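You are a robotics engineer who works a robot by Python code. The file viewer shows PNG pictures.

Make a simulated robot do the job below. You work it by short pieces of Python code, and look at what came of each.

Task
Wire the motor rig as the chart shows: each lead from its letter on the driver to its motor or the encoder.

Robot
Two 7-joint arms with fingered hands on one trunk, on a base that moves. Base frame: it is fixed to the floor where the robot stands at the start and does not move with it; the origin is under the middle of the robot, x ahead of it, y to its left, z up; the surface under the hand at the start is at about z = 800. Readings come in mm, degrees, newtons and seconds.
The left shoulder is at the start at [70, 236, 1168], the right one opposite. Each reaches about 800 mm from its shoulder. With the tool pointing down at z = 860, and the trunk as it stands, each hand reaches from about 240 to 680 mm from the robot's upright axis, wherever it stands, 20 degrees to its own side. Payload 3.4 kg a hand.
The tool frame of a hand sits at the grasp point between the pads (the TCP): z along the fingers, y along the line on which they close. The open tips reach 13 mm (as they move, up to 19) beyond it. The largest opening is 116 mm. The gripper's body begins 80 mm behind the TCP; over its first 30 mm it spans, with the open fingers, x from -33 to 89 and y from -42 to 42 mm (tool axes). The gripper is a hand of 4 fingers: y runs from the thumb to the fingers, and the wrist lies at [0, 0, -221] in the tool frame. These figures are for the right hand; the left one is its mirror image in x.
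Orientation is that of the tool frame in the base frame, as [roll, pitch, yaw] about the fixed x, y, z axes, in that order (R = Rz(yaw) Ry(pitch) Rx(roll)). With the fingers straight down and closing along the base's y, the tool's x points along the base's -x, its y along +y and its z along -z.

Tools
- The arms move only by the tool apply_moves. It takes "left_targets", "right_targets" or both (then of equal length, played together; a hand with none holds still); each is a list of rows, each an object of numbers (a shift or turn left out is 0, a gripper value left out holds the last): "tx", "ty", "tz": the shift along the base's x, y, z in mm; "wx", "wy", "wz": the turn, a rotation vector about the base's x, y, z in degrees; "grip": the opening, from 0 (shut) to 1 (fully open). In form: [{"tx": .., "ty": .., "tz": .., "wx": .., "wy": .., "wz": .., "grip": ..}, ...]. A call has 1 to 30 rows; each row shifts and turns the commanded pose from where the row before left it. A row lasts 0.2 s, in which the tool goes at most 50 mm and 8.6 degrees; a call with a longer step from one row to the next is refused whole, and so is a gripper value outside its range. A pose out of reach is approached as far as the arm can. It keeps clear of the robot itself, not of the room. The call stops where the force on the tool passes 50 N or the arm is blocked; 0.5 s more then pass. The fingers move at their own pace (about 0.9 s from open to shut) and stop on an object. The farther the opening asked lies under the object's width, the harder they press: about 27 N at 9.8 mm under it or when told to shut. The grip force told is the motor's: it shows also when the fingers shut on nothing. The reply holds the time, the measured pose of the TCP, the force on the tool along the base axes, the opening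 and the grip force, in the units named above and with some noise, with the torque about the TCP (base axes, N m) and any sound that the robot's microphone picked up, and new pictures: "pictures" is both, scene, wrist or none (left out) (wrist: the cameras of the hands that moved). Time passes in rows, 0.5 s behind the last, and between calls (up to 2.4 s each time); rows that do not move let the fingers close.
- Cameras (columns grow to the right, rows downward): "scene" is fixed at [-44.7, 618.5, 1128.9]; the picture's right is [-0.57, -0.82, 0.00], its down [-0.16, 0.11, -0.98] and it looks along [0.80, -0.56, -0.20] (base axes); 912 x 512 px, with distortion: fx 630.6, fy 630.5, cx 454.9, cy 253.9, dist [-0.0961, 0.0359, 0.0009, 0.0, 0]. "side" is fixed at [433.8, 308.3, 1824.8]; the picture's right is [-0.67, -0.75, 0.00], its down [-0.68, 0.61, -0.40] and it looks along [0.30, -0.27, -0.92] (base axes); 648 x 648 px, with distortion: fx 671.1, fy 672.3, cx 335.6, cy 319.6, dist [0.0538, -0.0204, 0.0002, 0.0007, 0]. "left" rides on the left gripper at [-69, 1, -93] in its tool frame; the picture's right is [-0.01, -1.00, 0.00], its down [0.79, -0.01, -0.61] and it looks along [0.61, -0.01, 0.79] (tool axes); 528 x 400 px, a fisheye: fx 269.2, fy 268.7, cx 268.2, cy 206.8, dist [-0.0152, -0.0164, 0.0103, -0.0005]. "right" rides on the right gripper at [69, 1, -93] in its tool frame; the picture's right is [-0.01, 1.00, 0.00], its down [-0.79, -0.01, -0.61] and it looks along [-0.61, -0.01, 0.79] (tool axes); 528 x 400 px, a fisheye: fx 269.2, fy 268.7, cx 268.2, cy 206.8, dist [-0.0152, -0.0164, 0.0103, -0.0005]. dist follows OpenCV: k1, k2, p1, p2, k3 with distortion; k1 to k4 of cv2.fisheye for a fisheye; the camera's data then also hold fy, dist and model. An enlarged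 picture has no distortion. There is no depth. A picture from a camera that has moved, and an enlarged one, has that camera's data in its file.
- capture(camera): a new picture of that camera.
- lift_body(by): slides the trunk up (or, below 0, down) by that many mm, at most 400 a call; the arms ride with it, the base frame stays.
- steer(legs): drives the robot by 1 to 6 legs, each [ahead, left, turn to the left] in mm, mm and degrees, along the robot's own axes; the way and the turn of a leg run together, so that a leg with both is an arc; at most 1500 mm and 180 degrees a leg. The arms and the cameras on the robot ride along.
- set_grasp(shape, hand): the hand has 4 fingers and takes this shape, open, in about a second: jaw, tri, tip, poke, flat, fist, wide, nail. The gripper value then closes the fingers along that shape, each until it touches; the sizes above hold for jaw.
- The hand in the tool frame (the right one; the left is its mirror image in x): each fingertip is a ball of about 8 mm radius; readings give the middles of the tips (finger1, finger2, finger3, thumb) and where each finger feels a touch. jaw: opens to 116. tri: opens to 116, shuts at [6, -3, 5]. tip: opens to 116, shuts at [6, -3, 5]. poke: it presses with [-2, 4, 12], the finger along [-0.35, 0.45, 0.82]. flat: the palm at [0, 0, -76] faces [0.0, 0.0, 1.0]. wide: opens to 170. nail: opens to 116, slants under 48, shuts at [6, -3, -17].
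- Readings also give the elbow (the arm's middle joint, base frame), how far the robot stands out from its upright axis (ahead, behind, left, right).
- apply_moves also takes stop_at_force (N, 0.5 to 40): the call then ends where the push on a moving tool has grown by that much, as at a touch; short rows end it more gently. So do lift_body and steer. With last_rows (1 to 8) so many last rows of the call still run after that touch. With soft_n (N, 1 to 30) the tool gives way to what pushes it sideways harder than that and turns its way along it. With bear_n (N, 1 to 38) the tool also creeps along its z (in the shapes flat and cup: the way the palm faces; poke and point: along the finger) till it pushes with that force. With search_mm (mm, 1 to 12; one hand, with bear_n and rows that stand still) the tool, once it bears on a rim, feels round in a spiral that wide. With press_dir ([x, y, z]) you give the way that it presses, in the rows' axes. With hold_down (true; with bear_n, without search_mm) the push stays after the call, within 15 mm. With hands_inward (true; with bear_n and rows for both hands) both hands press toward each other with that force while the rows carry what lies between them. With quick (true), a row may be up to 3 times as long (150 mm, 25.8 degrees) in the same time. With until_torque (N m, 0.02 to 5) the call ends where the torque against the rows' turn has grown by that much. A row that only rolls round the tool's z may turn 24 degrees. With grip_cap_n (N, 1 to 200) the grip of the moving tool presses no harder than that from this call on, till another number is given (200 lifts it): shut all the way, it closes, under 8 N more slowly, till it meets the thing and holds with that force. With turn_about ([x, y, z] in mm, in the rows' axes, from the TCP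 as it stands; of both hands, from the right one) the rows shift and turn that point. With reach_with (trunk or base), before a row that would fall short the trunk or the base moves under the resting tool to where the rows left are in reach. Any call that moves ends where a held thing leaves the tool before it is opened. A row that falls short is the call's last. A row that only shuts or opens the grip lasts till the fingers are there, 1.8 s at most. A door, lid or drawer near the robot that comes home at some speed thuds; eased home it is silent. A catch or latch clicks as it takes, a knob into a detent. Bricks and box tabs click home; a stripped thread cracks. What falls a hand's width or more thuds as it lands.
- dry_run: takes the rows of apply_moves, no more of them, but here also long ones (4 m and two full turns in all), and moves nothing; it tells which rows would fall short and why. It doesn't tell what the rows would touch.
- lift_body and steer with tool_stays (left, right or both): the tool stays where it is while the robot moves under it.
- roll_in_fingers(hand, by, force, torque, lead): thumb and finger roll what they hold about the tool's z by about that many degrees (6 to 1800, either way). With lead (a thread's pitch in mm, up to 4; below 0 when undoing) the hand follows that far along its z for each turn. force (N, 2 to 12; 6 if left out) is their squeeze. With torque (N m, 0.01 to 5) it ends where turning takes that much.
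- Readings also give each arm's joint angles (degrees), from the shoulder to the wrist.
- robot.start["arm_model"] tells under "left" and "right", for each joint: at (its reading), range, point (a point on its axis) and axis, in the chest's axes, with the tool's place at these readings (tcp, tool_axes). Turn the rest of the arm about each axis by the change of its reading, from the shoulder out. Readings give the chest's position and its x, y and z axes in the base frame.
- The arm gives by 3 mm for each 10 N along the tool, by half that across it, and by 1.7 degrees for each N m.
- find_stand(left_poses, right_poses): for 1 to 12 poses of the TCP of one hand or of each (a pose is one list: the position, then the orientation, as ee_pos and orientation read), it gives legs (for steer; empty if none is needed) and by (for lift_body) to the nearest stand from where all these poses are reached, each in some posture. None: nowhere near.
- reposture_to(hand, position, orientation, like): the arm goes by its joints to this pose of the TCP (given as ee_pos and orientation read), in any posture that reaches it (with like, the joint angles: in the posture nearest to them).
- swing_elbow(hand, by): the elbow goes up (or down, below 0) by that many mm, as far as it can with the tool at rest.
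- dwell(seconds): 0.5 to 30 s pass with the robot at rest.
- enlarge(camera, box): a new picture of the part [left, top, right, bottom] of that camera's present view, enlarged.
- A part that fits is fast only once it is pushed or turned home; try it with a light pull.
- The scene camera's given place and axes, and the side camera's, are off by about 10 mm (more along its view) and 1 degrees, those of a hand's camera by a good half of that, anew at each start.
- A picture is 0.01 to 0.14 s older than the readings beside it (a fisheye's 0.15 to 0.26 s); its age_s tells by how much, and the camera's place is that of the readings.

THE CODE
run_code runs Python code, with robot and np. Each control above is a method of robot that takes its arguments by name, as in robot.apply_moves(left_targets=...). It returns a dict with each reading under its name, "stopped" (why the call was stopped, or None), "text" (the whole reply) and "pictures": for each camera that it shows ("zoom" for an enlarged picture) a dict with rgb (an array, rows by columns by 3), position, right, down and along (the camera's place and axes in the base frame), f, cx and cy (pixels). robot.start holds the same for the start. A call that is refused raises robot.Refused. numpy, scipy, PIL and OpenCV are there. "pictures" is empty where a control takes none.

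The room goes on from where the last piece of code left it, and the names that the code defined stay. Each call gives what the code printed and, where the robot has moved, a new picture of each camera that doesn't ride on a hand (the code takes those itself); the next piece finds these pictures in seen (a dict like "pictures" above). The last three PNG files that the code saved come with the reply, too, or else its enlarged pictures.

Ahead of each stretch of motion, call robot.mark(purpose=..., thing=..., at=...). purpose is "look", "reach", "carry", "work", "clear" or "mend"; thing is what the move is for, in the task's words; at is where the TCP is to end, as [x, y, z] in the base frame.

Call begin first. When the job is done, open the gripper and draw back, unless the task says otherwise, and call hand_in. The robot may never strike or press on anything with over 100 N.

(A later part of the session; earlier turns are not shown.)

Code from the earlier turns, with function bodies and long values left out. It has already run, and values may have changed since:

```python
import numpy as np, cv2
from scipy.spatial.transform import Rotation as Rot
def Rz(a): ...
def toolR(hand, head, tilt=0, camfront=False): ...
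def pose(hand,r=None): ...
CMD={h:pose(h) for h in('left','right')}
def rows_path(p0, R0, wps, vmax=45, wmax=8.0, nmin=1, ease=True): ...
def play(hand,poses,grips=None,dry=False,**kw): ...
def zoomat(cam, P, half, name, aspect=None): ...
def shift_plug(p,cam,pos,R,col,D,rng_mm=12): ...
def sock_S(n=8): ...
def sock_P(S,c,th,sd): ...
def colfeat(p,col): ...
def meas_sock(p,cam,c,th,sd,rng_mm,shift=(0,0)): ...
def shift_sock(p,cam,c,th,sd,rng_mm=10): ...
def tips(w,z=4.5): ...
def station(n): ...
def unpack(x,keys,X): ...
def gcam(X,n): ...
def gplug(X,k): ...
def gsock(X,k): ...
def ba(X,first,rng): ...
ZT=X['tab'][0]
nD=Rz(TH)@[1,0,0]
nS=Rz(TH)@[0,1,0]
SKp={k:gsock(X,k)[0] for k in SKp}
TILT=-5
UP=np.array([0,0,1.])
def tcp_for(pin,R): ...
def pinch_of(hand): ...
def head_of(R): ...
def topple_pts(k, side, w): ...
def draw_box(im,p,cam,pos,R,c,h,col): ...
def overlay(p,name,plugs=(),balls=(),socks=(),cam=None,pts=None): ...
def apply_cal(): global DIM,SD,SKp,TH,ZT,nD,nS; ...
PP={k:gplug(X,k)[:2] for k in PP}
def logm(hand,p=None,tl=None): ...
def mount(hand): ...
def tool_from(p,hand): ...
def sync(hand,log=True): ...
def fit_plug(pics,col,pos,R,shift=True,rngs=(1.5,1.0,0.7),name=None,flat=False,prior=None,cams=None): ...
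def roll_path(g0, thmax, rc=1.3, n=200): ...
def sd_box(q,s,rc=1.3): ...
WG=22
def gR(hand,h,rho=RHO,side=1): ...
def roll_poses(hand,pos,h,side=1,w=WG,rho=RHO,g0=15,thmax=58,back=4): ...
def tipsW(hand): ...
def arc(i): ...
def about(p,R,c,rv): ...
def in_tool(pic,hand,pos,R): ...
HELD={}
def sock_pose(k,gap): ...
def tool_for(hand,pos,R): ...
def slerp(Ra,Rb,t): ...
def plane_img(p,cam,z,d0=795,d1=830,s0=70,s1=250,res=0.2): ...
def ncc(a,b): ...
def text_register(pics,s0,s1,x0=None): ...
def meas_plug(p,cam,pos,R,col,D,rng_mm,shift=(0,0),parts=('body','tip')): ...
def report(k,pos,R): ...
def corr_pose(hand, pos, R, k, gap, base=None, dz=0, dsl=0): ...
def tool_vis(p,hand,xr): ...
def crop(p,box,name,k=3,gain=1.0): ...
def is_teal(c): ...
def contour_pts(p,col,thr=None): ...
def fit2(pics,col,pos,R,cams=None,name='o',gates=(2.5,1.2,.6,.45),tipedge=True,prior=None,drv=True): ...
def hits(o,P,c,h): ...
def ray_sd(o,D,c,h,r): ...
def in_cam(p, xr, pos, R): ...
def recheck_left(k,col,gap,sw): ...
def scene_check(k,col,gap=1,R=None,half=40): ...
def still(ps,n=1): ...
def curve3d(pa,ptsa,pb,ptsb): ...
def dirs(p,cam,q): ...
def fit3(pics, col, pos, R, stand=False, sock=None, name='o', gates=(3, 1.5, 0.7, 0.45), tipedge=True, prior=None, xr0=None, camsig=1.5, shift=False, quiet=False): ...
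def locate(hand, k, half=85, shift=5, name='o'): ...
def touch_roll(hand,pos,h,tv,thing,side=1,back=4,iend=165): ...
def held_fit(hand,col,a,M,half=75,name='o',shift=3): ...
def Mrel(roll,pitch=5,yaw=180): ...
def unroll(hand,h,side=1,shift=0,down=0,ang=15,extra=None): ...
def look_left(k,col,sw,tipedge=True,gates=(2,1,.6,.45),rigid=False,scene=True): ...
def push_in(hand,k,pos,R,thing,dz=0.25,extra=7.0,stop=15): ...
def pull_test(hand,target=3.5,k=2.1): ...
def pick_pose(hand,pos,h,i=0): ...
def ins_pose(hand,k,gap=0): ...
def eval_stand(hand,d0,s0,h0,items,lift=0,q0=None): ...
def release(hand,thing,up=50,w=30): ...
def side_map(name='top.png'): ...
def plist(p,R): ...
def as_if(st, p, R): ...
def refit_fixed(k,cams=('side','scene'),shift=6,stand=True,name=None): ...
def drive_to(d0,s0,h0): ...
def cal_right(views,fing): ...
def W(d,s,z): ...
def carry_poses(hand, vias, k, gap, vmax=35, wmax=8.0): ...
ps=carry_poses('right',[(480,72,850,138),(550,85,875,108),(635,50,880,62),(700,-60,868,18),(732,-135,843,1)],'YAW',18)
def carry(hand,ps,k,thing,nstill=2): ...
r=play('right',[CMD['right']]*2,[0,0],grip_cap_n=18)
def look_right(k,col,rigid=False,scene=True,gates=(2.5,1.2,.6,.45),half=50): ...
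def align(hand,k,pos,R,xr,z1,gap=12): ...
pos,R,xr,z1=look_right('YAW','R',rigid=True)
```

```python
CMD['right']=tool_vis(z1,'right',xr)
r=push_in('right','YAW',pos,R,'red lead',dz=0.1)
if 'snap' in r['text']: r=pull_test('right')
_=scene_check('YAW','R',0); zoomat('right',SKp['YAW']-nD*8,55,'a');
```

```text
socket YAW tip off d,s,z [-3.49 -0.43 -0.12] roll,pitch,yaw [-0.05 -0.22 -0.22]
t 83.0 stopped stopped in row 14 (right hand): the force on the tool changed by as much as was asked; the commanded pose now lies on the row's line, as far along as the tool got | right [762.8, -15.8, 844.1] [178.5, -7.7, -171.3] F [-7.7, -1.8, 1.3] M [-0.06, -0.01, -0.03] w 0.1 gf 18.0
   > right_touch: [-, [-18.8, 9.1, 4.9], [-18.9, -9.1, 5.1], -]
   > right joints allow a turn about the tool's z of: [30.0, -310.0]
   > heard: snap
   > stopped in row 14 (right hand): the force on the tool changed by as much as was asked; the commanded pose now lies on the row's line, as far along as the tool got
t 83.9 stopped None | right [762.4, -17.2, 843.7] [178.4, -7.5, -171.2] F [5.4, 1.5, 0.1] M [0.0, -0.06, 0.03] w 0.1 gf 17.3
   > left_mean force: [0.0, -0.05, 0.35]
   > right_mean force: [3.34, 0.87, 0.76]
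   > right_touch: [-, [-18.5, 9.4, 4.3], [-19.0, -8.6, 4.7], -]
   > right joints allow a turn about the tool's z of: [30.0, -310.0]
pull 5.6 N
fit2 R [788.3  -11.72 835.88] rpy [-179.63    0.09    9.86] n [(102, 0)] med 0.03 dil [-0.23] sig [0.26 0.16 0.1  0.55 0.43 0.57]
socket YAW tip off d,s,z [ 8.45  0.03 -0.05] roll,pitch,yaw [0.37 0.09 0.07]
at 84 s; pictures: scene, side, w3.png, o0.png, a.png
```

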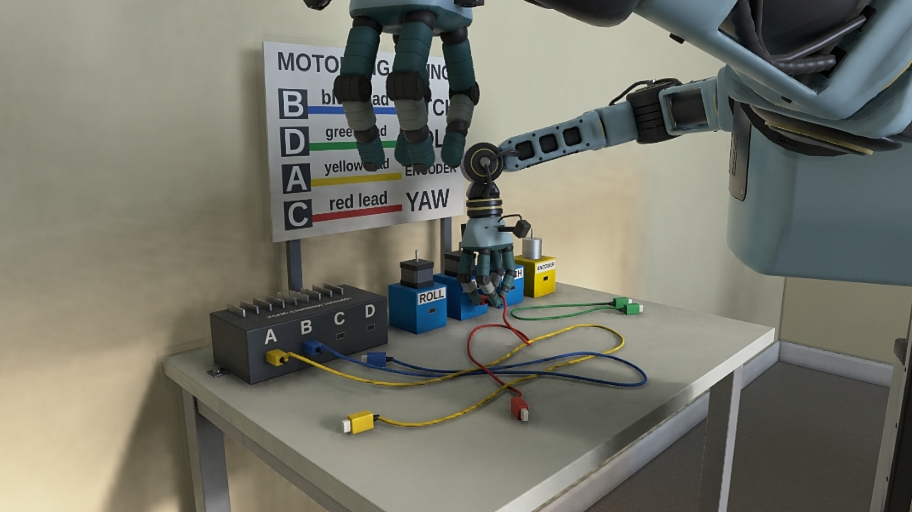

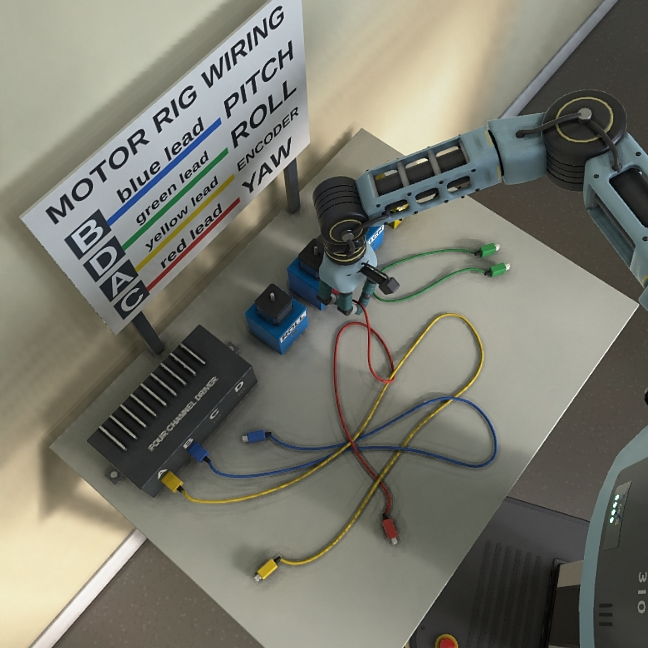

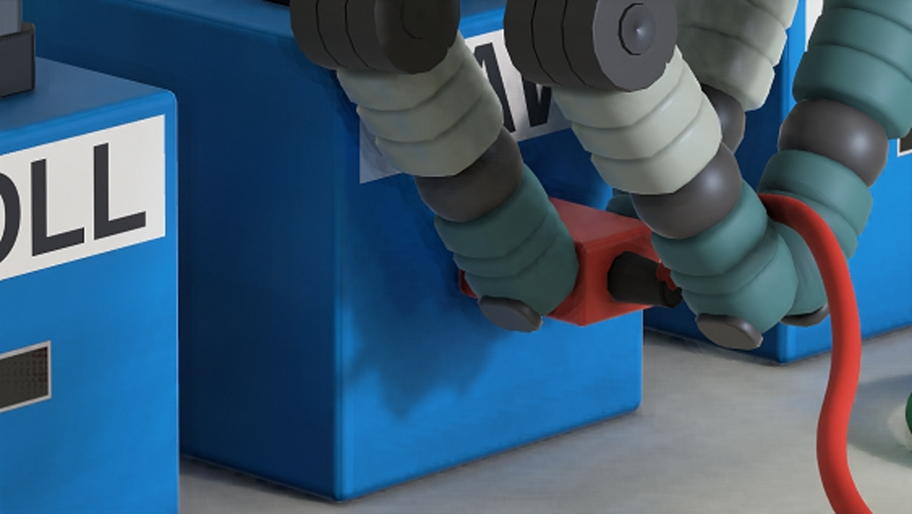

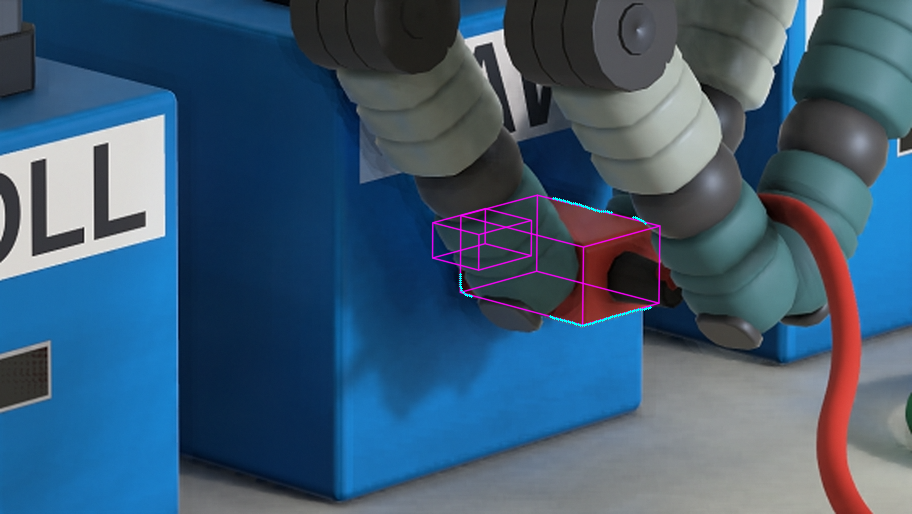

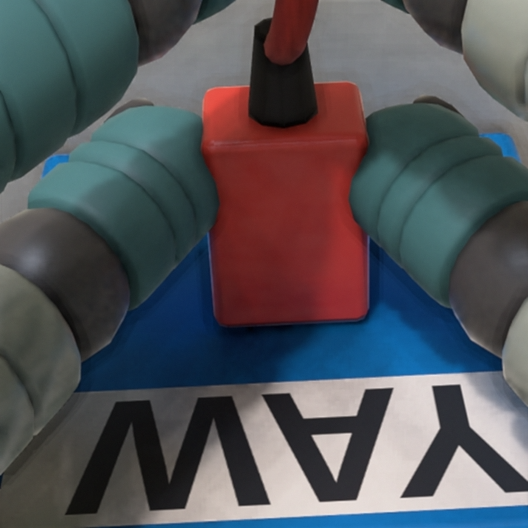

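```python
def leave_to(hand,thing,k,thing2,vias=(),hover=45,up=50,vmax=40):
    ps=release(hand,thing,up); r=play(hand,ps,[30/116]*5,grip_cap_n=20)
    h=head_of(PP[k][1]); Rg,RP=roll_poses(hand,PP[k][0],h)
    robot.mark(purpose='reach',thing=thing2,at=list(map(float,RP[0][0])))
    ps=still(rows_path(*CMD[hand],list(vias)+[(RP[0][0]+UP*hover,Rg)],vmax=vmax,wmax=8.3),1)
    r=play(hand,ps,[None,None]+[WG/116]*(len(ps)-2)); logm(hand); print(r[hand+'_joint angles']); return r
refit_fixed('B1',('side',))
Rg,RP=roll_poses('right',PP['B1'][0],head_of(PP['B1'][1]))
r=leave_to('right','red lead','B1','blue lead',vias=[(W(705,-20,900),slerp(CMD['right'][1],Rg,.55))],hover=45)
pos,R,xr,z=locate('right','B1',half=75)
zoomat('scene',SKp['YAW']-nD*120+nS*60,130,'b');
```

```text
fit3 B [699.62 236.41 810.86] rpy [90.13 -0.15 60.23] n [(200, 0)] [] med 0.03 xr [0. 0. 0. 0. 0. 0.] dil [-0.02] sig [0.06 0.04 0.19 0.4  0.23 0.41 3.   3.   3.  ]
B1 moved [-0.03 -0.01 -0.  ] [729.62 114.09 810.86] 50.45008772987755
t 85.5 stopped None | right [751.2, -17.0, 893.4] [178.4, -7.6, -171.4] F [0.8, 0.7, -0.2] M [-0.01, 0.0, 0.0] w 31.7 gf 0.0
   > right joints allow a turn about the tool's z of: [30.0, -310.0]
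t 87.6 stopped None | right [678.0, 223.3, 874.2] [-162.9, -4.7, -121.0] F [-0.5, -0.5, -0.6] M [0.02, 0.0, 0.0] w 22.1 gf 0.0
   > right joints allow a turn about the tool's z of: [50.0, -290.0]
[88.2, 7.5, -103.8, 67.2, -98.2, 89.4, 123.1]
fit3 B [699.4  235.46 810.87] rpy [89.86  0.15 60.39] n [(170, 0)] [] med 0.03 xr [ 0.25  0.45  0.5   0.04 -0.02 -0.02] dil [-0.33] sig [2.28 2.4  0.19 0.44 0.36 0.51 2.2  2.09 1.76]
at 88 s; pictures: scene, side, a.png, o0.png, b.png
```

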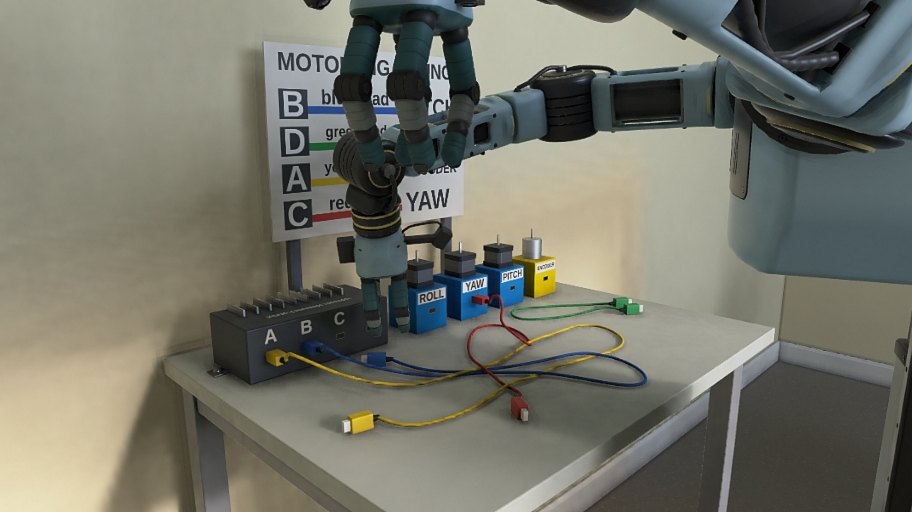

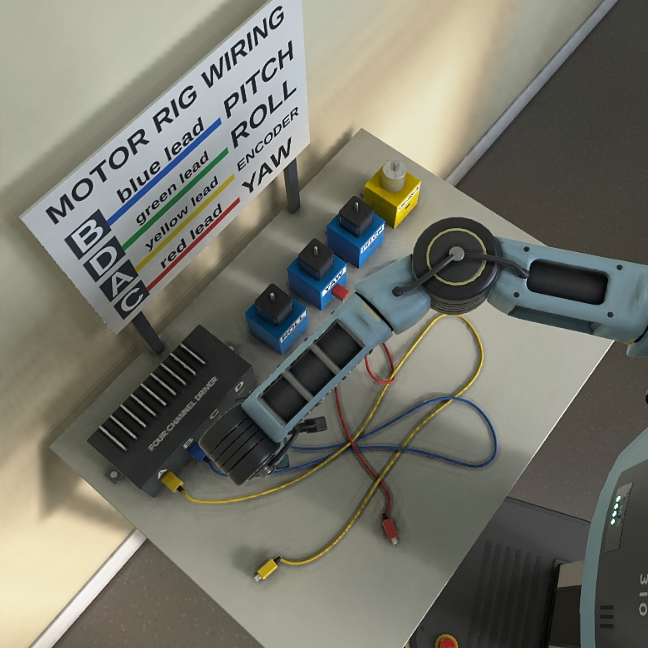

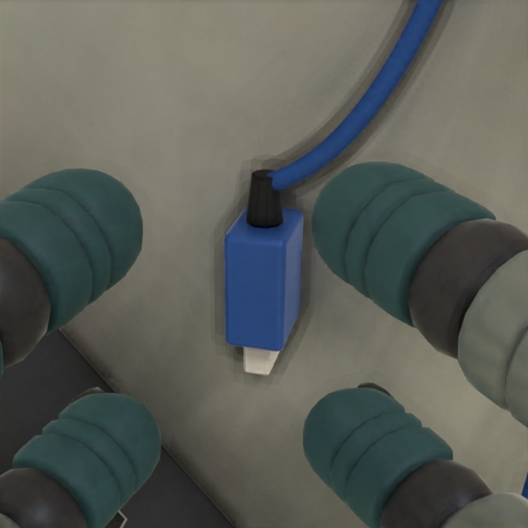

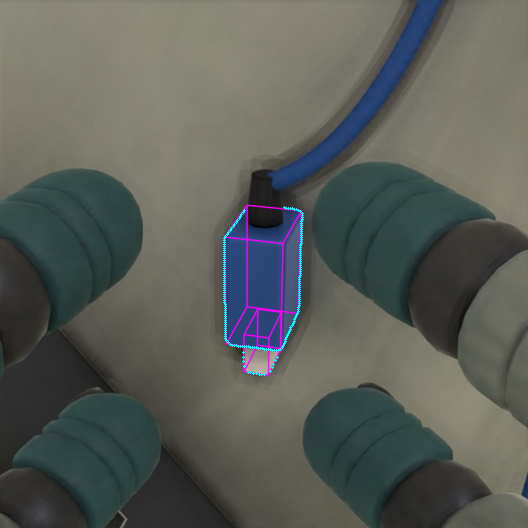

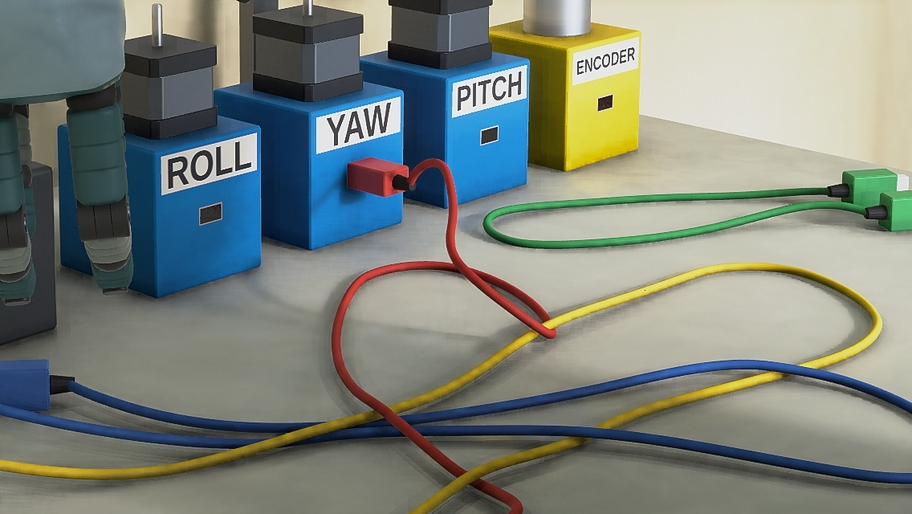

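```python
def descend(hand,k,pos,R,xr,z,half=65):
    CMD[hand]=tool_vis(z,hand,xr); Rg,RP=roll_poses(hand,pos,head_of(R))
    r=play(hand,still(rows_path(*CMD[hand],[(RP[0][0]+UP*1.5,Rg)],vmax=18),2)); logm(hand); PP[k]=(pos,R)
    pos,R,xr,z=locate(hand,k,half=half,shift=3); tv=tool_vis(z,hand,xr)
    h=head_of(R); _,RP=roll_poses(hand,pos,h); e=Rz(h).T@(RP[0][0]-tv[0]); print('to start of roll (fwd,left,up)',e)
    return pos,h,tv,(np.abs(e[:2]).max()<3 and -4.5<e[2]<1.5)
def pick(hand,k,pos,R,xr,z,thing,shift=0):
    pos,h,tv,ok=descend(hand,k,pos,R,xr,z)
    if not ok: print('CHECK'); return None
    if not touch_roll(hand,pos,h,tv,thing): return None
    a,M=held_fit(hand,k[0],np.array([-22.8,-2,5.2]),Mrel(-19),half=60,name='p')
    e=Rot.from_matrix(M).as_euler('xyz',degrees=True)
    if not(-32<e[0]<-4 and abs(a[1]+2)<3.5 and abs(e[1]-5)<12): print('CHECK grasp'); return None
    unroll(hand,h,shift=shift,down=.4)
    HELD[hand]=held_fit(hand,k[0],a*[1,1,0]+[0,0,3.8],Mrel(-5,5,180),half=60); return HELD[hand]
_=pick('right','B1',pos,R,xr,z,'blue lead',shift=12)
```

```text
t 89.6 stopped None | right [677.0, 221.6, 829.6] [-162.9, -4.6, -121.1] F [0.5, 0.5, -0.2] M [0.02, -0.01, 0.03] w 22.1 gf 0.0
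   > left_mean force: [0.09, -0.22, 0.25]
   > right_mean force: [0.16, 0.08, -0.24]
   > right joints allow a turn about the tool's z of: [50.0, -290.0]
fit3 B [698.68 234.88 810.87] rpy [89.93  0.22 59.89] n [(210, 0)] [] med 0.04 xr [-0.18  0.41  0.52  0.05 -0.   -0.02] dil [-0.33] sig [2.33 2.3  0.19 0.41 0.38 0.49 2.21 2.   1.58]
to start of roll (fwd,left,up) [-0.89  1.25 -0.45]
t 91.8 stopped stopped in row 7 (right hand): the force on the tool changed by as much as was asked; the commanded pose now lies on the row's line, as far along as the tool got | right [676.5, 222.8, 825.8] [-162.9, -5.1, -121.6] F [0.4, 0.3, 0.7] M [0.0, -0.03, -0.01] w 21.7 gf 0.0
   > right_touch: [-, -, [-19.0, -16.0, 11.3], -]
   > right joints allow a turn about the tool's z of: [50.0, -290.0]
   > stopped in row 7 (right hand): the force on the tool changed by as much as was asked; the commanded pose now lies on the row's line, as far along as the tool got
t 94.2 stopped None | right [689.3, 214.7, 819.2] [-163.0, -5.0, -121.6] F [0.2, -0.1, 0.8] M [0.0, -0.05, 0.04] w 12.6 gf 3.0
   > right_touch: [-, [-19.0, 6.7, 6.0], [-17.6, -11.4, 7.1], -]
   > right joints allow a turn about the tool's z of: [50.0, -290.0]
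[[19.6, 12.7, 3.9], [-19.0, 13.7, 3.4], [-18.8, -18.0, 5.0], [18.6, -11.6, 3.5]]
fit3 B [704.67 232.69 811.25] rpy [143.22  -0.25  64.22] n [(212, 0)] [] med 0.04 xr [0. 0. 0. 0. 0. 0.] dil [-0.22] sig [0.8  0.73 1.01 0.73 0.96 0.43 0.02 0.02 0.02]
held [-23.39  -3.49   6.44] [-20.22   6.87 176.03]
t 95.7 stopped None | right [680.7, 218.5, 817.5] [-178.0, -4.8, -120.4] F [2.0, -1.5, 5.3] M [0.06, -0.05, -0.02] w 9.0 gf 0.2
   > right_touch: [-, [-20.8, 11.1, 8.8], [-17.9, -8.4, 6.8], -]
   > right joints allow a turn about the tool's z of: [60.0, -280.0]
fit3 B [692.28 237.87 809.41] rpy [172.    -0.86  64.47] n [(213, 0)] [] med 0.03 xr [ 0. -0.  0. -0. -0. -0.] dil [-0.16] sig [0.69 0.82 1.07 0.7  1.   0.36 0.02 0.02 0.02]
held [-22.85  -0.54   5.17] [ -6.3    5.77 175.39]
at 96 s; pictures: scene, side, p0.png, a.png, o0.png
```

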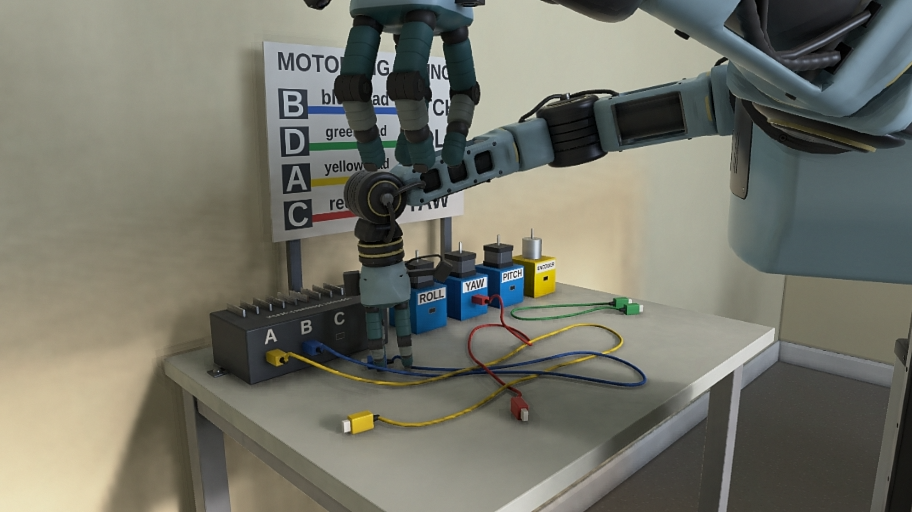

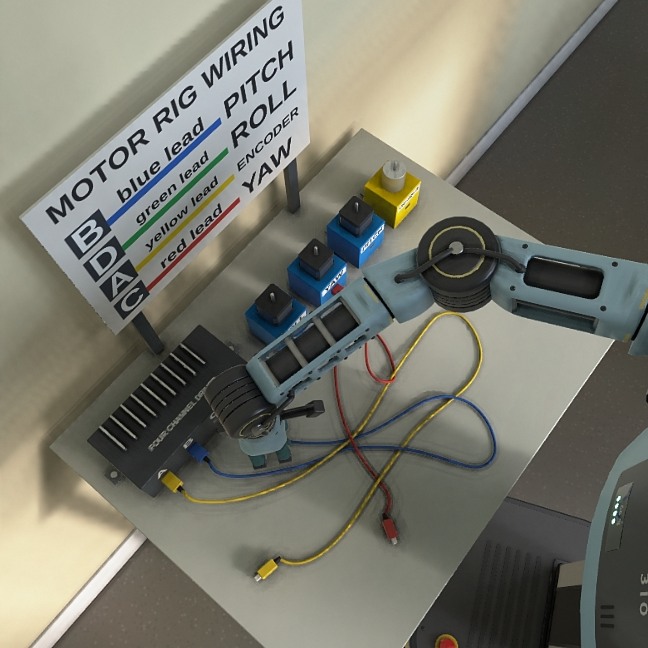

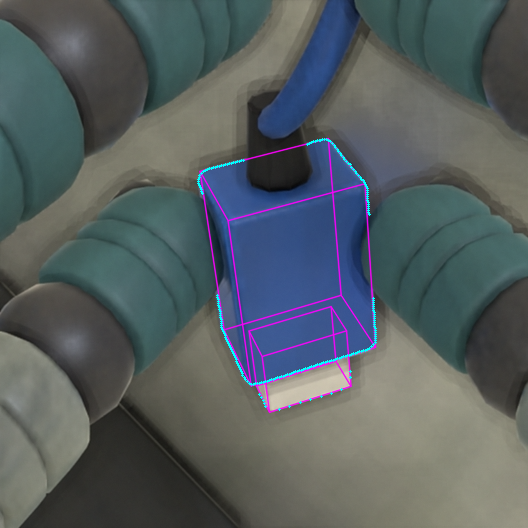

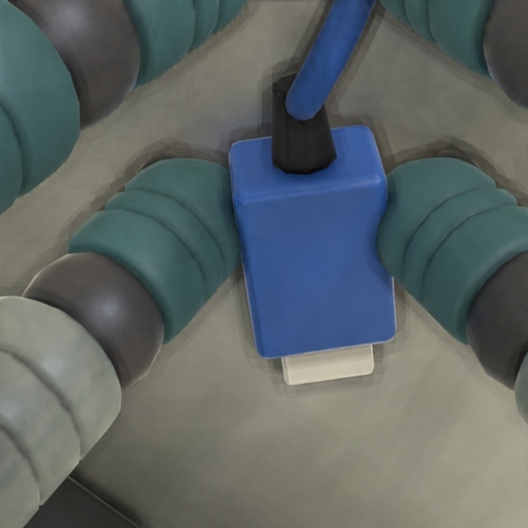

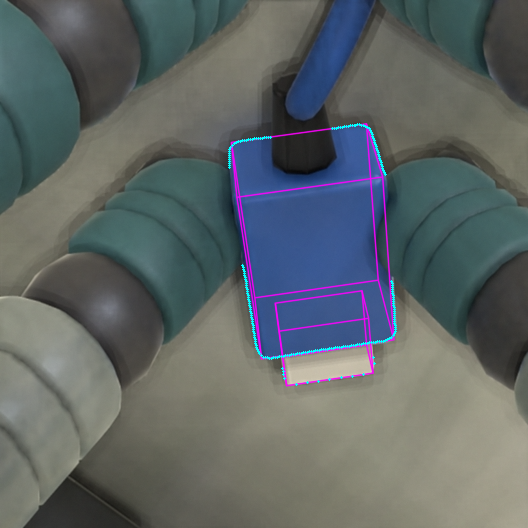

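```python
def carry(hand,ps,k,thing,nstill=2):
    robot.mark(purpose='carry',thing=thing,at=list(map(float,tool_for(hand,*sock_pose(k,0))[0])))
    ps=[CMD[hand]]+still(ps,nstill); r=play(hand,ps,[0]*len(ps),grip_cap_n=18); print(r[hand+'_fingertips'],r[hand+'_joint angles']); logm(hand); return r
def raise_end(ps,dz): 
    n=len(ps); return [(p+UP*dz*min(1,i/(n*.7)),R) for i,(p,R) in enumerate(ps)]
HELD['right']=(HELD['right'][0],slerp(HELD['right'][1],Mrel(-2,6,178),.5))
ps=raise_end(carry_poses('right',[(714,108,848,50),(695,30,888,27),(690,-120,893,6),(716,-228,868,0)],'PITCH',20),2); print(len(ps))
r=play('right',ps,dry=True)
if 'every row is in reach' in r['text']:
    r=carry('right',ps,'PITCH','blue lead')
    pos,R,xr,z1=look_right('PITCH','B')
```

```text
16
every row is in reach
right fingertips at the last pose, as now bent (base frame): [[742.0, -106.0, 840.0], [779.0, -99.0, 836.0], [783.0, -129.0, 833.0], [745.0, -132.0, 838.0]]
t 101.0 stopped None | right [762.7, -115.9, 841.6] [176.1, -6.4, -172.8] F [0.0, 0.2, 0.0] M [0.01, -0.02, 0.01] w 0.0 gf 18.0
   > left_mean force: [0.15, 0.04, 0.1]
   > right_mean force: [0.05, 0.46, -0.13]
   > right_touch: [-, [-18.2, 8.4, 5.1], [-18.3, -9.3, 6.2], -]
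   > right joints allow a turn about the tool's z of: [40.0, -300.0]
[[19.0, 6.7, 6.2], [-18.7, 13.2, 4.2], [-18.7, -13.9, 5.7], [19.0, -2.4, 5.1]] [79.7, 76.6, -97.2, 95.0, -86.5, 75.0, 131.8]
fit3 B [ 788.52 -113.89  835.18] rpy [-178.91   -1.24    9.91] n [(153, 0), (52, 0)] [28] med 0.03 xr [ 0.16  2.94  2.21  0.   -0.04  0.03] dil [-1.31  0.04] sig [0.14 0.12 0.1  0.67 0.31 0.36 0.64 0.53 0.58]
socket PITCH tip off d,s,z [-8.69 -0.16 -0.26] roll,pitch,yaw [ 1.09 -1.24  0.13]
held [-22.7   -0.65   4.29] [ -3.11   7.39 176.74]
at 102 s; pictures: scene, side, w3.png, o0.png, o1.png
```

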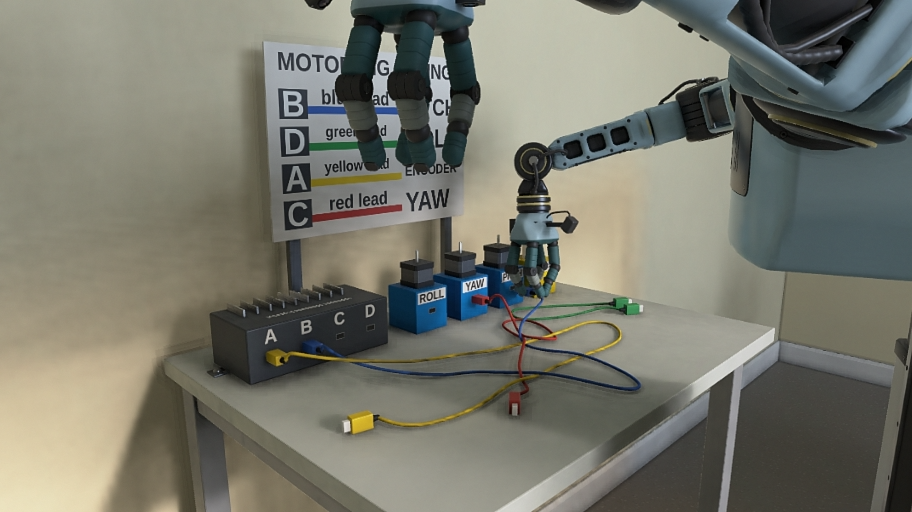

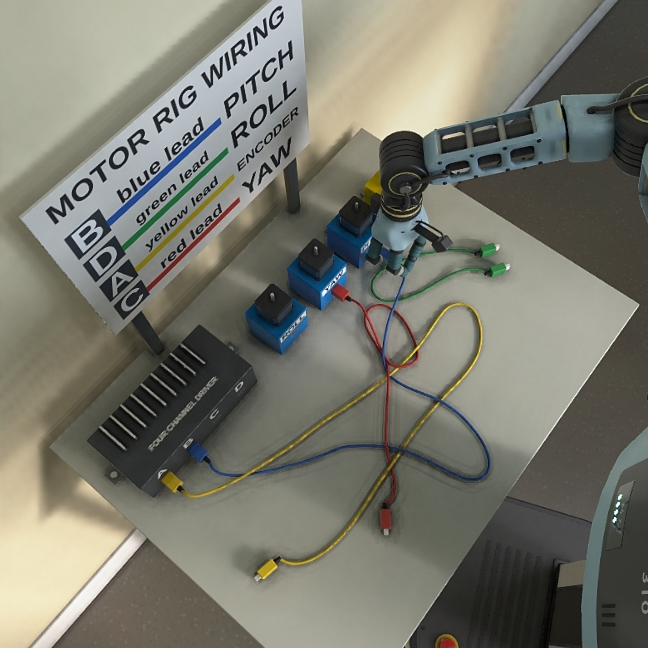

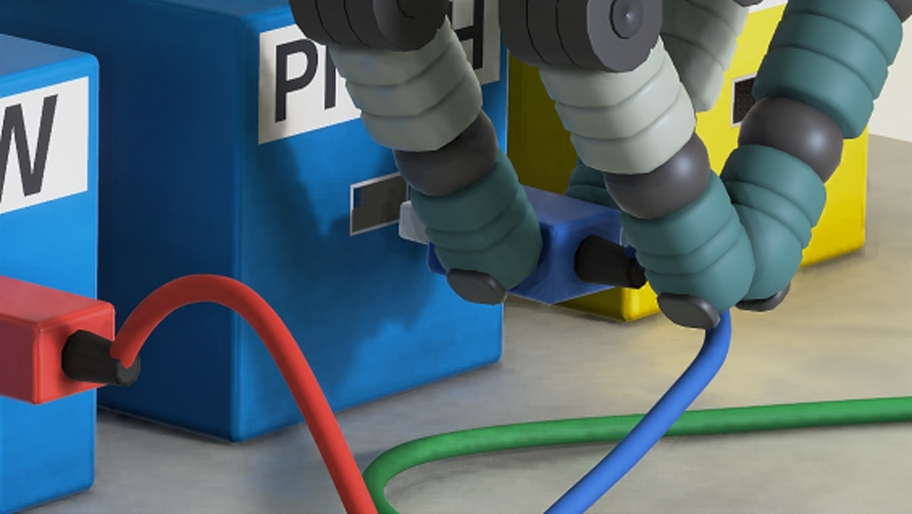

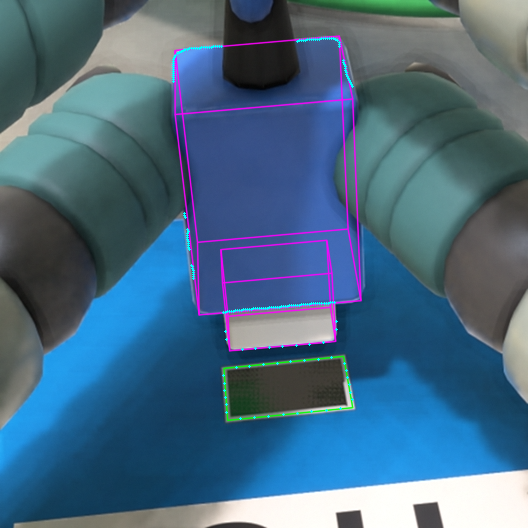

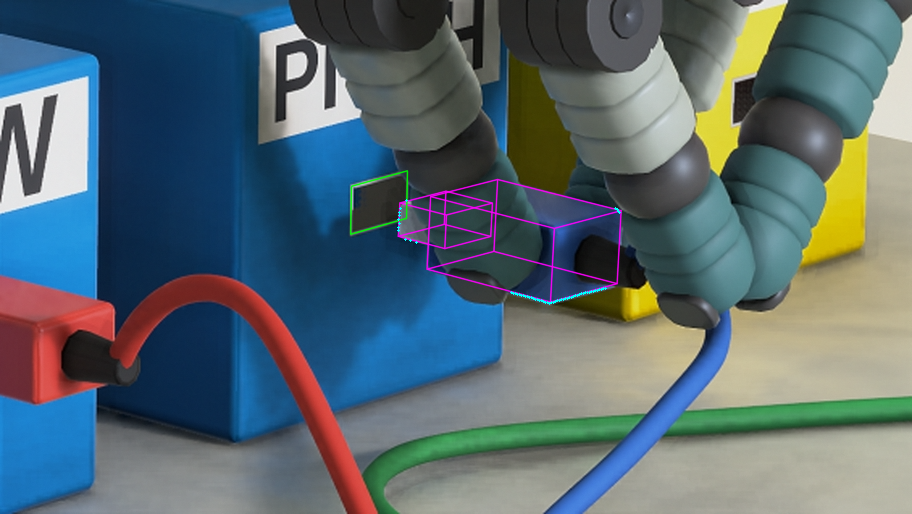

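```python
def seat(k,col,pos,R,xr,z1,thing,dz=.15):
    CMD['right']=tool_vis(z1,'right',xr)
    r=push_in('right',k,pos,R,thing,dz=dz)
    snapped='snap' in r['text']
    if snapped: r=pull_test('right',target=3.0)
    _=scene_check(k,col,0); zoomat('right',SKp[k]-nD*8,55,'a'); return snapped
seat('PITCH','B',pos,R,xr,z1,'blue lead'); side_map()
```

```text
socket PITCH tip off d,s,z [-8.69 -0.16 -0.26] roll,pitch,yaw [ 1.09 -1.24  0.13]
t 106.1 stopped stopped in row 17 (right hand): the force on the tool changed by as much as was asked; the commanded pose now lies on the row's line, as far along as the tool got | right [780.4, -113.7, 843.4] [177.2, -7.7, -173.4] F [-7.3, -3.0, 2.0] M [-0.02, 0.01, -0.01] w 0.0 gf 17.5
   > right_touch: [-, [-18.9, 8.5, 5.1], [-18.9, -9.0, 5.6], -]
   > right joints allow a turn about the tool's z of: [40.0, -300.0]
   > heard: snap
   > stopped in row 17 (right hand): the force on the tool changed by as much as was asked; the commanded pose now lies on the row's line, as far along as the tool got
t 107.0 stopped None | right [778.1, -113.5, 843.4] [177.2, -7.5, -173.3] F [3.9, -0.9, 1.3] M [-0.01, -0.04, -0.03] w 0.0 gf 17.6
   > left_mean force: [-0.33, 0.08, 0.28]
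   > right_mean force: [3.17, -1.76, 1.41]
   > right_touch: [-, [-19.5, 8.7, 4.9], [-18.0, -8.3, 6.0], -]
   > right joints allow a turn about the tool's z of: [40.0, -300.0]
pull 3.7 N
fit2 B [ 804.96 -110.84  835.73] rpy [-179.98   -0.1     9.74] n [(19, 0)] med 0.06 dil [0.] sig [0.82 0.21 0.25 0.63 0.64 0.63]
socket PITCH tip off d,s,z [ 8.03 -0.01 -0.14] roll,pitch,yaw [ 0.02 -0.1  -0.04]
at 107 s; pictures: scene, side, o0.png, a.png, top.png
```

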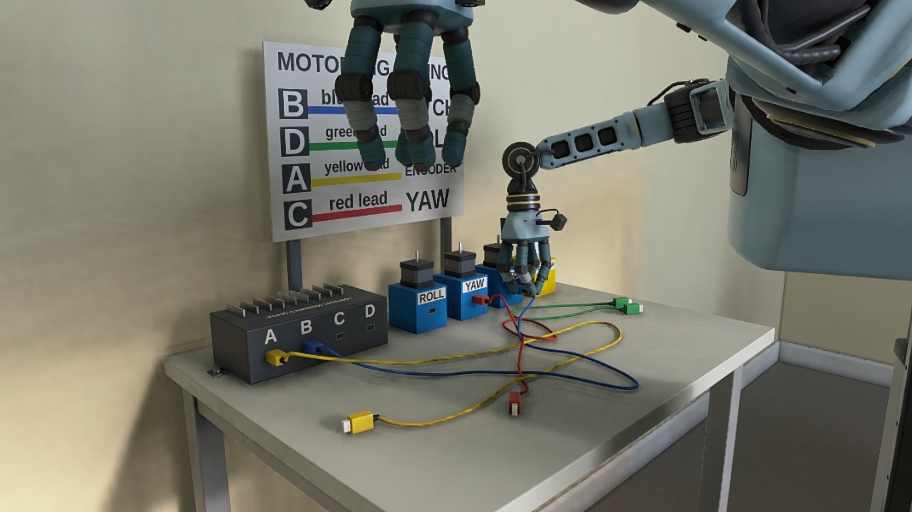

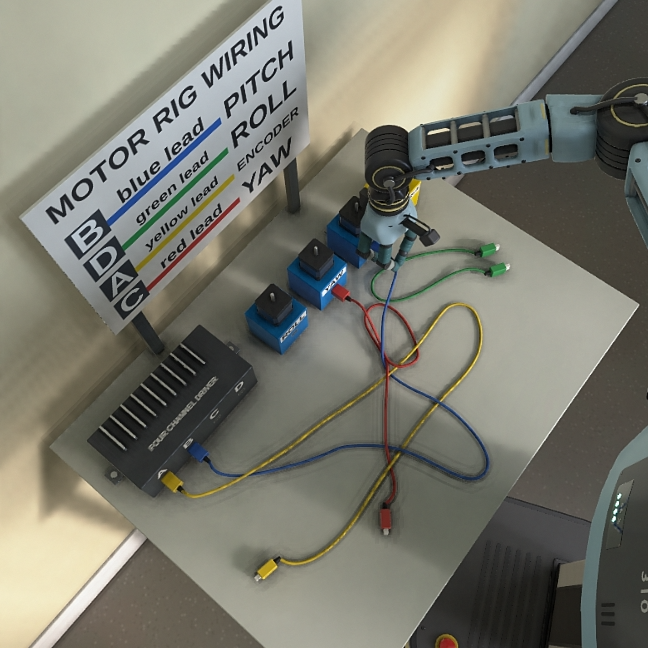

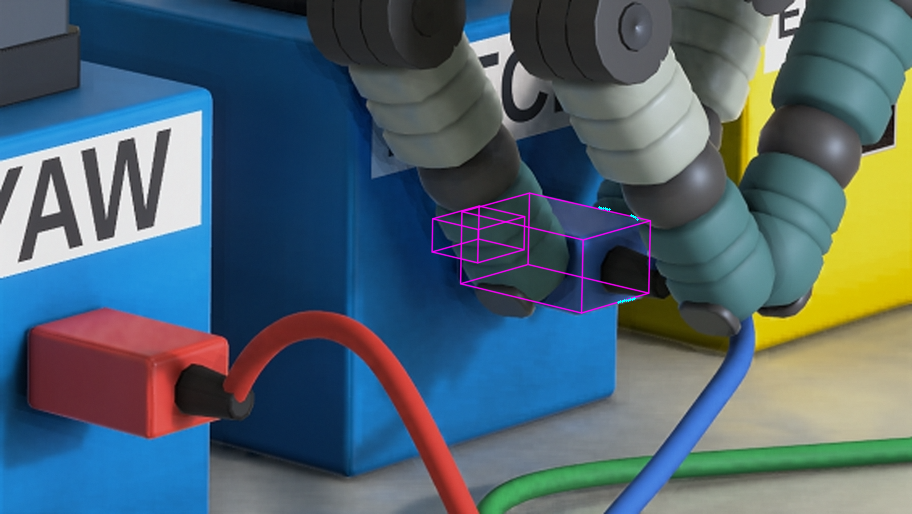

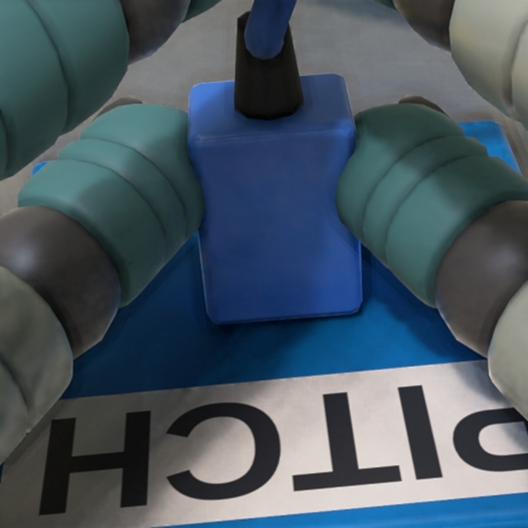

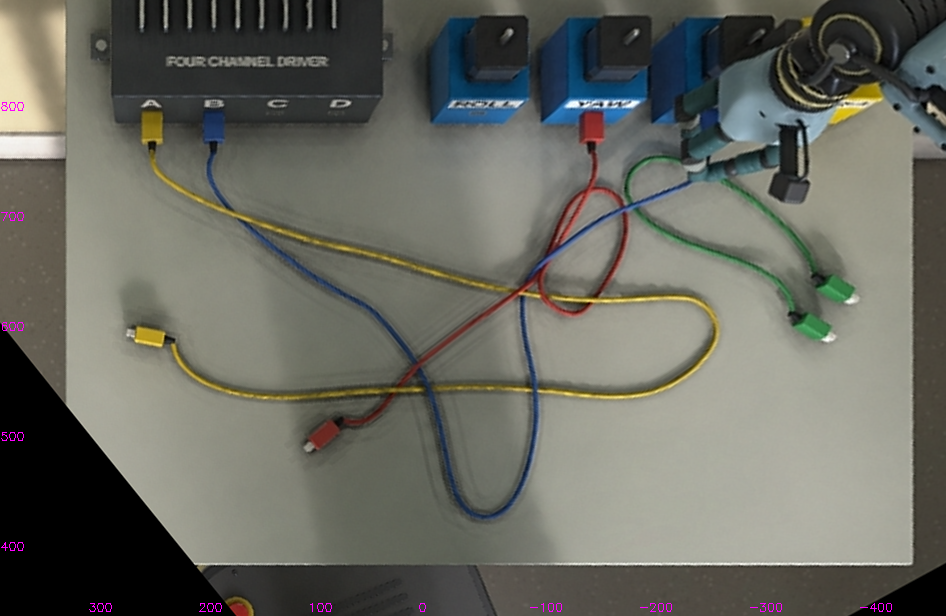

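```python
for k in('G1','G2'): refit_fixed(k,('side',))
def path_by_heading(hand,keys,vmax=40,wmax=8.2):
    # keys: (TCP, heading in the base frame (unwrapped), rest of the turn) ; smooth, eased
    from scipy.interpolate import PchipInterpolator
    K=np.array([np.r_[p,h,Rot.from_matrix(Rz(-h)@R@toolR(hand,0,0,hand=='left').T).as_rotvec(degrees=True)] for p,h,R in keys])
    c=np.r_[0,np.cumsum([max(np.linalg.norm(K[i+1,:3]-K[i,:3])/vmax,np.linalg.norm(K[i+1,3:]-K[i,3:])/wmax) for i in range(len(K)-1)])]
    cs=PchipInterpolator(c,K)
    def at(t):
        v=cs(t); return v[:3],Rz(v[3])@Rot.from_rotvec(np.radians(v[4:])).as_matrix()@toolR(hand,0,0,hand=='left')
    ts=np.linspace(0,c[-1],600); Ps=[at(t) for t in ts]
    cost=np.r_[0,np.cumsum([max(np.linalg.norm(Ps[i+1][0]-Ps[i][0])/vmax,np.degrees(Rot.from_matrix(Ps[i+1][1]@Ps[i][1].T).magnitude())/wmax) for i in range(599)])]
    n=int(np.ceil(cost[-1]+1.0)); w=np.ones(n); w[0]=.6; w[-1]=.4
    return [at(t) for t in np.interp(np.cumsum(w)/w.sum()*cost[-1],cost,ts)]
def thead(R): return np.degrees(np.arctan2(-R[1,0],-R[0,0]))
def slide_pts(k,w=WG):
    pos,R=PP[k]; h=head_of(R); f=Rz(h)@[1,0,0]; u=-(Rz(h)@[0,1,0]); o=np.array([pos[0],pos[1],ZT])-f*3; Rs=toolR('right',h,TILT)
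    return h,Rs,[tcp_for(o+u*(a+w/2+8)+UP*b,Rs) for a,b in[(-16.5,15),(-10,15.5),(-3,16.5),(3,17.5)]]
hG,Rs,SP_=slide_pts('G2')
ps=release('right','blue lead'); r=play('right',ps,[30/116]*5,grip_cap_n=20)
robot.mark(purpose='reach',thing='green lead',at=list(map(float,SP_[0])))
pc,Rc_=CMD['right']; h0=thead(Rc_)
ps=path_by_heading('right',[(pc,h0,Rc_),(W(665,-285,910),h0+70,toolR('right',h0+70,-3)),(SP_[0]+UP*45,hG+360,Rs)]); print(len(ps))
r=play('right',ps[:30],dry=True)
r=play('right',still(ps,1),[None]*4+[WG/116]*(len(ps)-3)); logm('right'); print(r['right_joint angles'])
pos,R,xr,z=locate('right','G2',half=75)
```

```text
fit3 G [ 690.9  -261.31  810.88] rpy [  90.14   -0.21 -112.36] n [(164, 0)] [] med 0.02 xr [0. 0. 0. 0. 0. 0.] dil [0.33] sig [0.06 0.12 0.19 0.45 0.28 0.44 3.   3.   3.  ]
G1 moved [-0.08 -0.07  0.01] [ 636.45 -374.91  810.88] -122.14127690022211
fit3 G [ 653.59 -246.25  810.88] rpy [  90.18   -0.17 -112.44] n [(164, 0)] [] med 0.03 xr [0. 0. 0. 0. 0. 0.] dil [0.35] sig [0.06 0.12 0.19 0.45 0.27 0.45 3.   3.   3.  ]
G2 moved [-0.03  0.03  0.  ] [ 602.24 -353.73  810.88] -122.21831708829129
t 108.6 stopped None | right [768.3, -115.3, 893.3] [177.2, -7.6, -173.4] F [0.2, -0.2, -0.3] M [0.0, 0.02, -0.05] w 30.9 gf 0.0
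   > right joints allow a turn about the tool's z of: [40.0, -300.0]
31
every row is in reach
right fingertips at the last pose, as now bent (base frame): [[691.0, -216.0, 868.0], [674.0, -251.0, 864.0], [632.0, -230.0, 864.0], [649.0, -197.0, 867.0]]
t 115.7 stopped None | right [660.8, -224.3, 868.4] [-179.8, -4.8, 67.6] F [-0.2, 0.2, 0.5] M [0.02, -0.03, -0.04] w 22.1 gf 0.1
   > right joints allow a turn about the tool's z of: [280.0, -60.0]
[79.1, 114.2, -99.3, 127.9, -96.4, 67.5, -112.0]
fit3 G [ 651.47 -245.66  810.87] rpy [  89.99    0.02 -111.94] n [(178, 0)] [] med 0.06 xr [ 1.23 -0.16  0.22  0.   -0.03 -0.  ] dil [0.16] sig [2.94 2.35 0.19 0.43 0.36 0.51 2.85 2.06 1.76]
at 116 s; pictures: scene, side, f_side.png, a.png, o0.png
```

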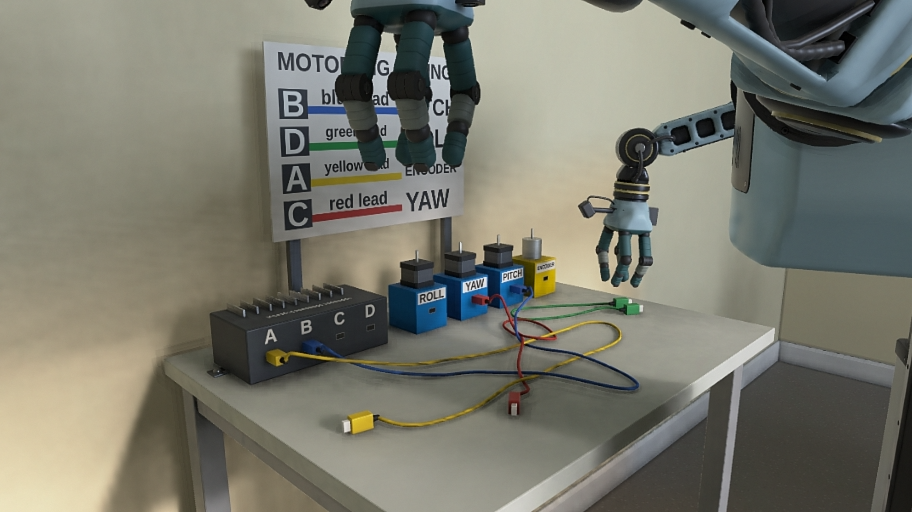

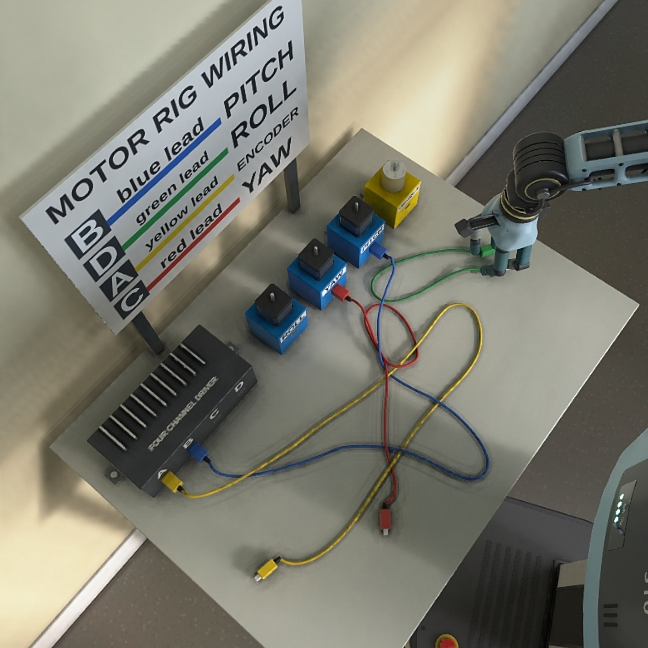

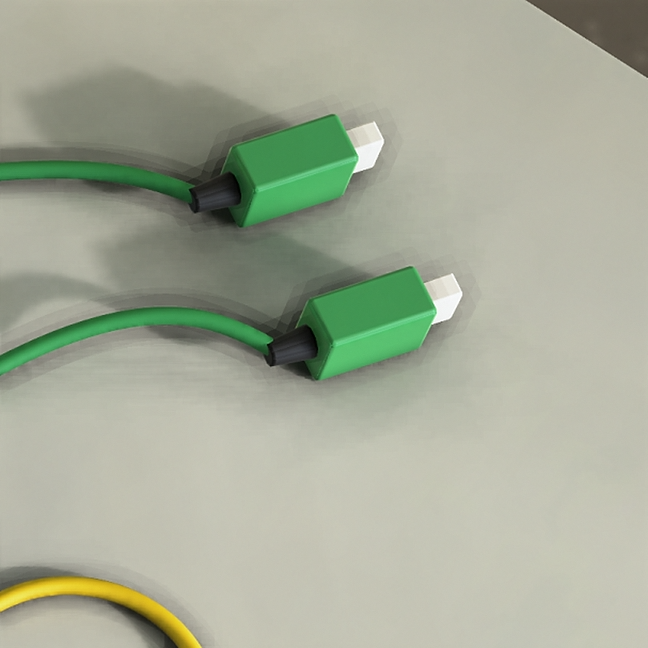

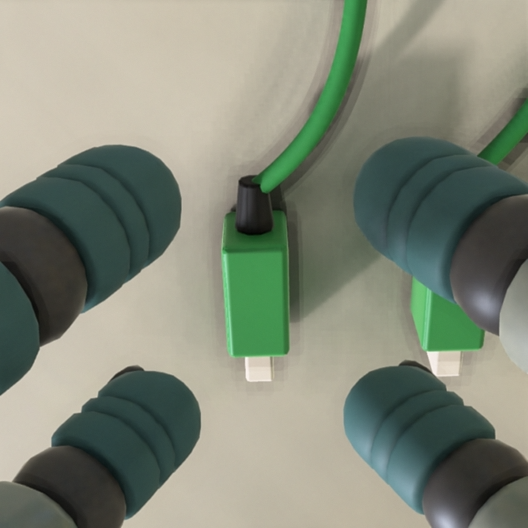

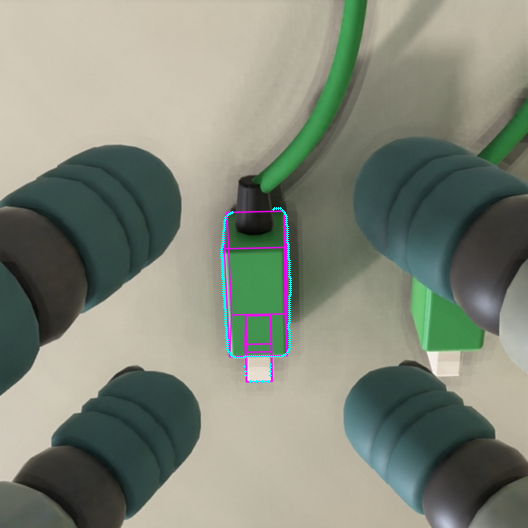

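```python
PP['G2']=(pos,R); CMD['right']=tool_vis(z,'right',xr); hG,Rs,SP_=slide_pts('G2'); u=-(Rz(hG)@[0,1,0])
SP_[-1]=SP_[-1]+u*4
newpos=pos+u*20.5; Rg,RP=roll_poses('right',newpos,hG)
robot.mark(purpose='work',thing='green lead',at=list(map(float,SP_[-1])))
ps=rows_path(*CMD['right'],[(SP_[0],Rs)],vmax=16,ease=False)+[(SP_[0]+u*1,Rs)]+[(q,Rs) for q in SP_[1:]]+[(SP_[-1],Rs)]
r=play('right',ps)
robot.mark(purpose='reach',thing='green lead',at=list(map(float,RP[0][0])))
ps=still(rows_path(*CMD['right'],[(SP_[-1]-u*5+UP*8,slerp(Rs,Rg,.35)),(RP[0][0]+UP*3,Rg)],vmax=10,wmax=6,ease=False),2)
r=play('right',ps); logm('right')
PP['G2']=(newpos,R); pos,R,xr,z=locate('right','G2',half=70,shift=7); tv=tool_vis(z,'right',xr)
hG=head_of(R); _,RP=roll_poses('right',pos,hG); print('to start of roll (fwd,left,up)',Rz(hG).T@(RP[0][0]-tv[0]))
```

```text
t 117.5 stopped None | right [633.5, -216.7, 826.6] [179.7, -4.8, 68.2] F [-0.3, -0.7, -0.2] M [-0.02, 0.0, -0.02] w 22.1 gf 0.1
   > right joints allow a turn about the tool's z of: [280.0, -60.0]
t 118.7 stopped None | right [651.6, -221.0, 830.6] [-163.0, -4.8, 66.7] F [-0.1, 0.8, -0.7] M [-0.02, 0.01, -0.01] w 22.1 gf 0.0
   > left_mean force: [-0.21, -0.26, 0.27]
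   > right_mean force: [-0.16, -0.25, -0.1]
   > right joints allow a turn about the tool's z of: [290.0, -40.0]
fit3 G [ 631.78 -237.21  810.88] rpy [  90.05    0.25 -116.12] n [(164, 0)] [] med 0.08 xr [ 1.06 -0.27  1.08  0.04  0.   -0.  ] dil [-0.09] sig [2.41 2.37 0.19 0.45 0.47 0.51 2.31 2.05 1.64]
to start of roll (fwd,left,up) [ 0.59  1.31 -1.57]
at 119 s; pictures: scene, side, a.png, o0.png
```

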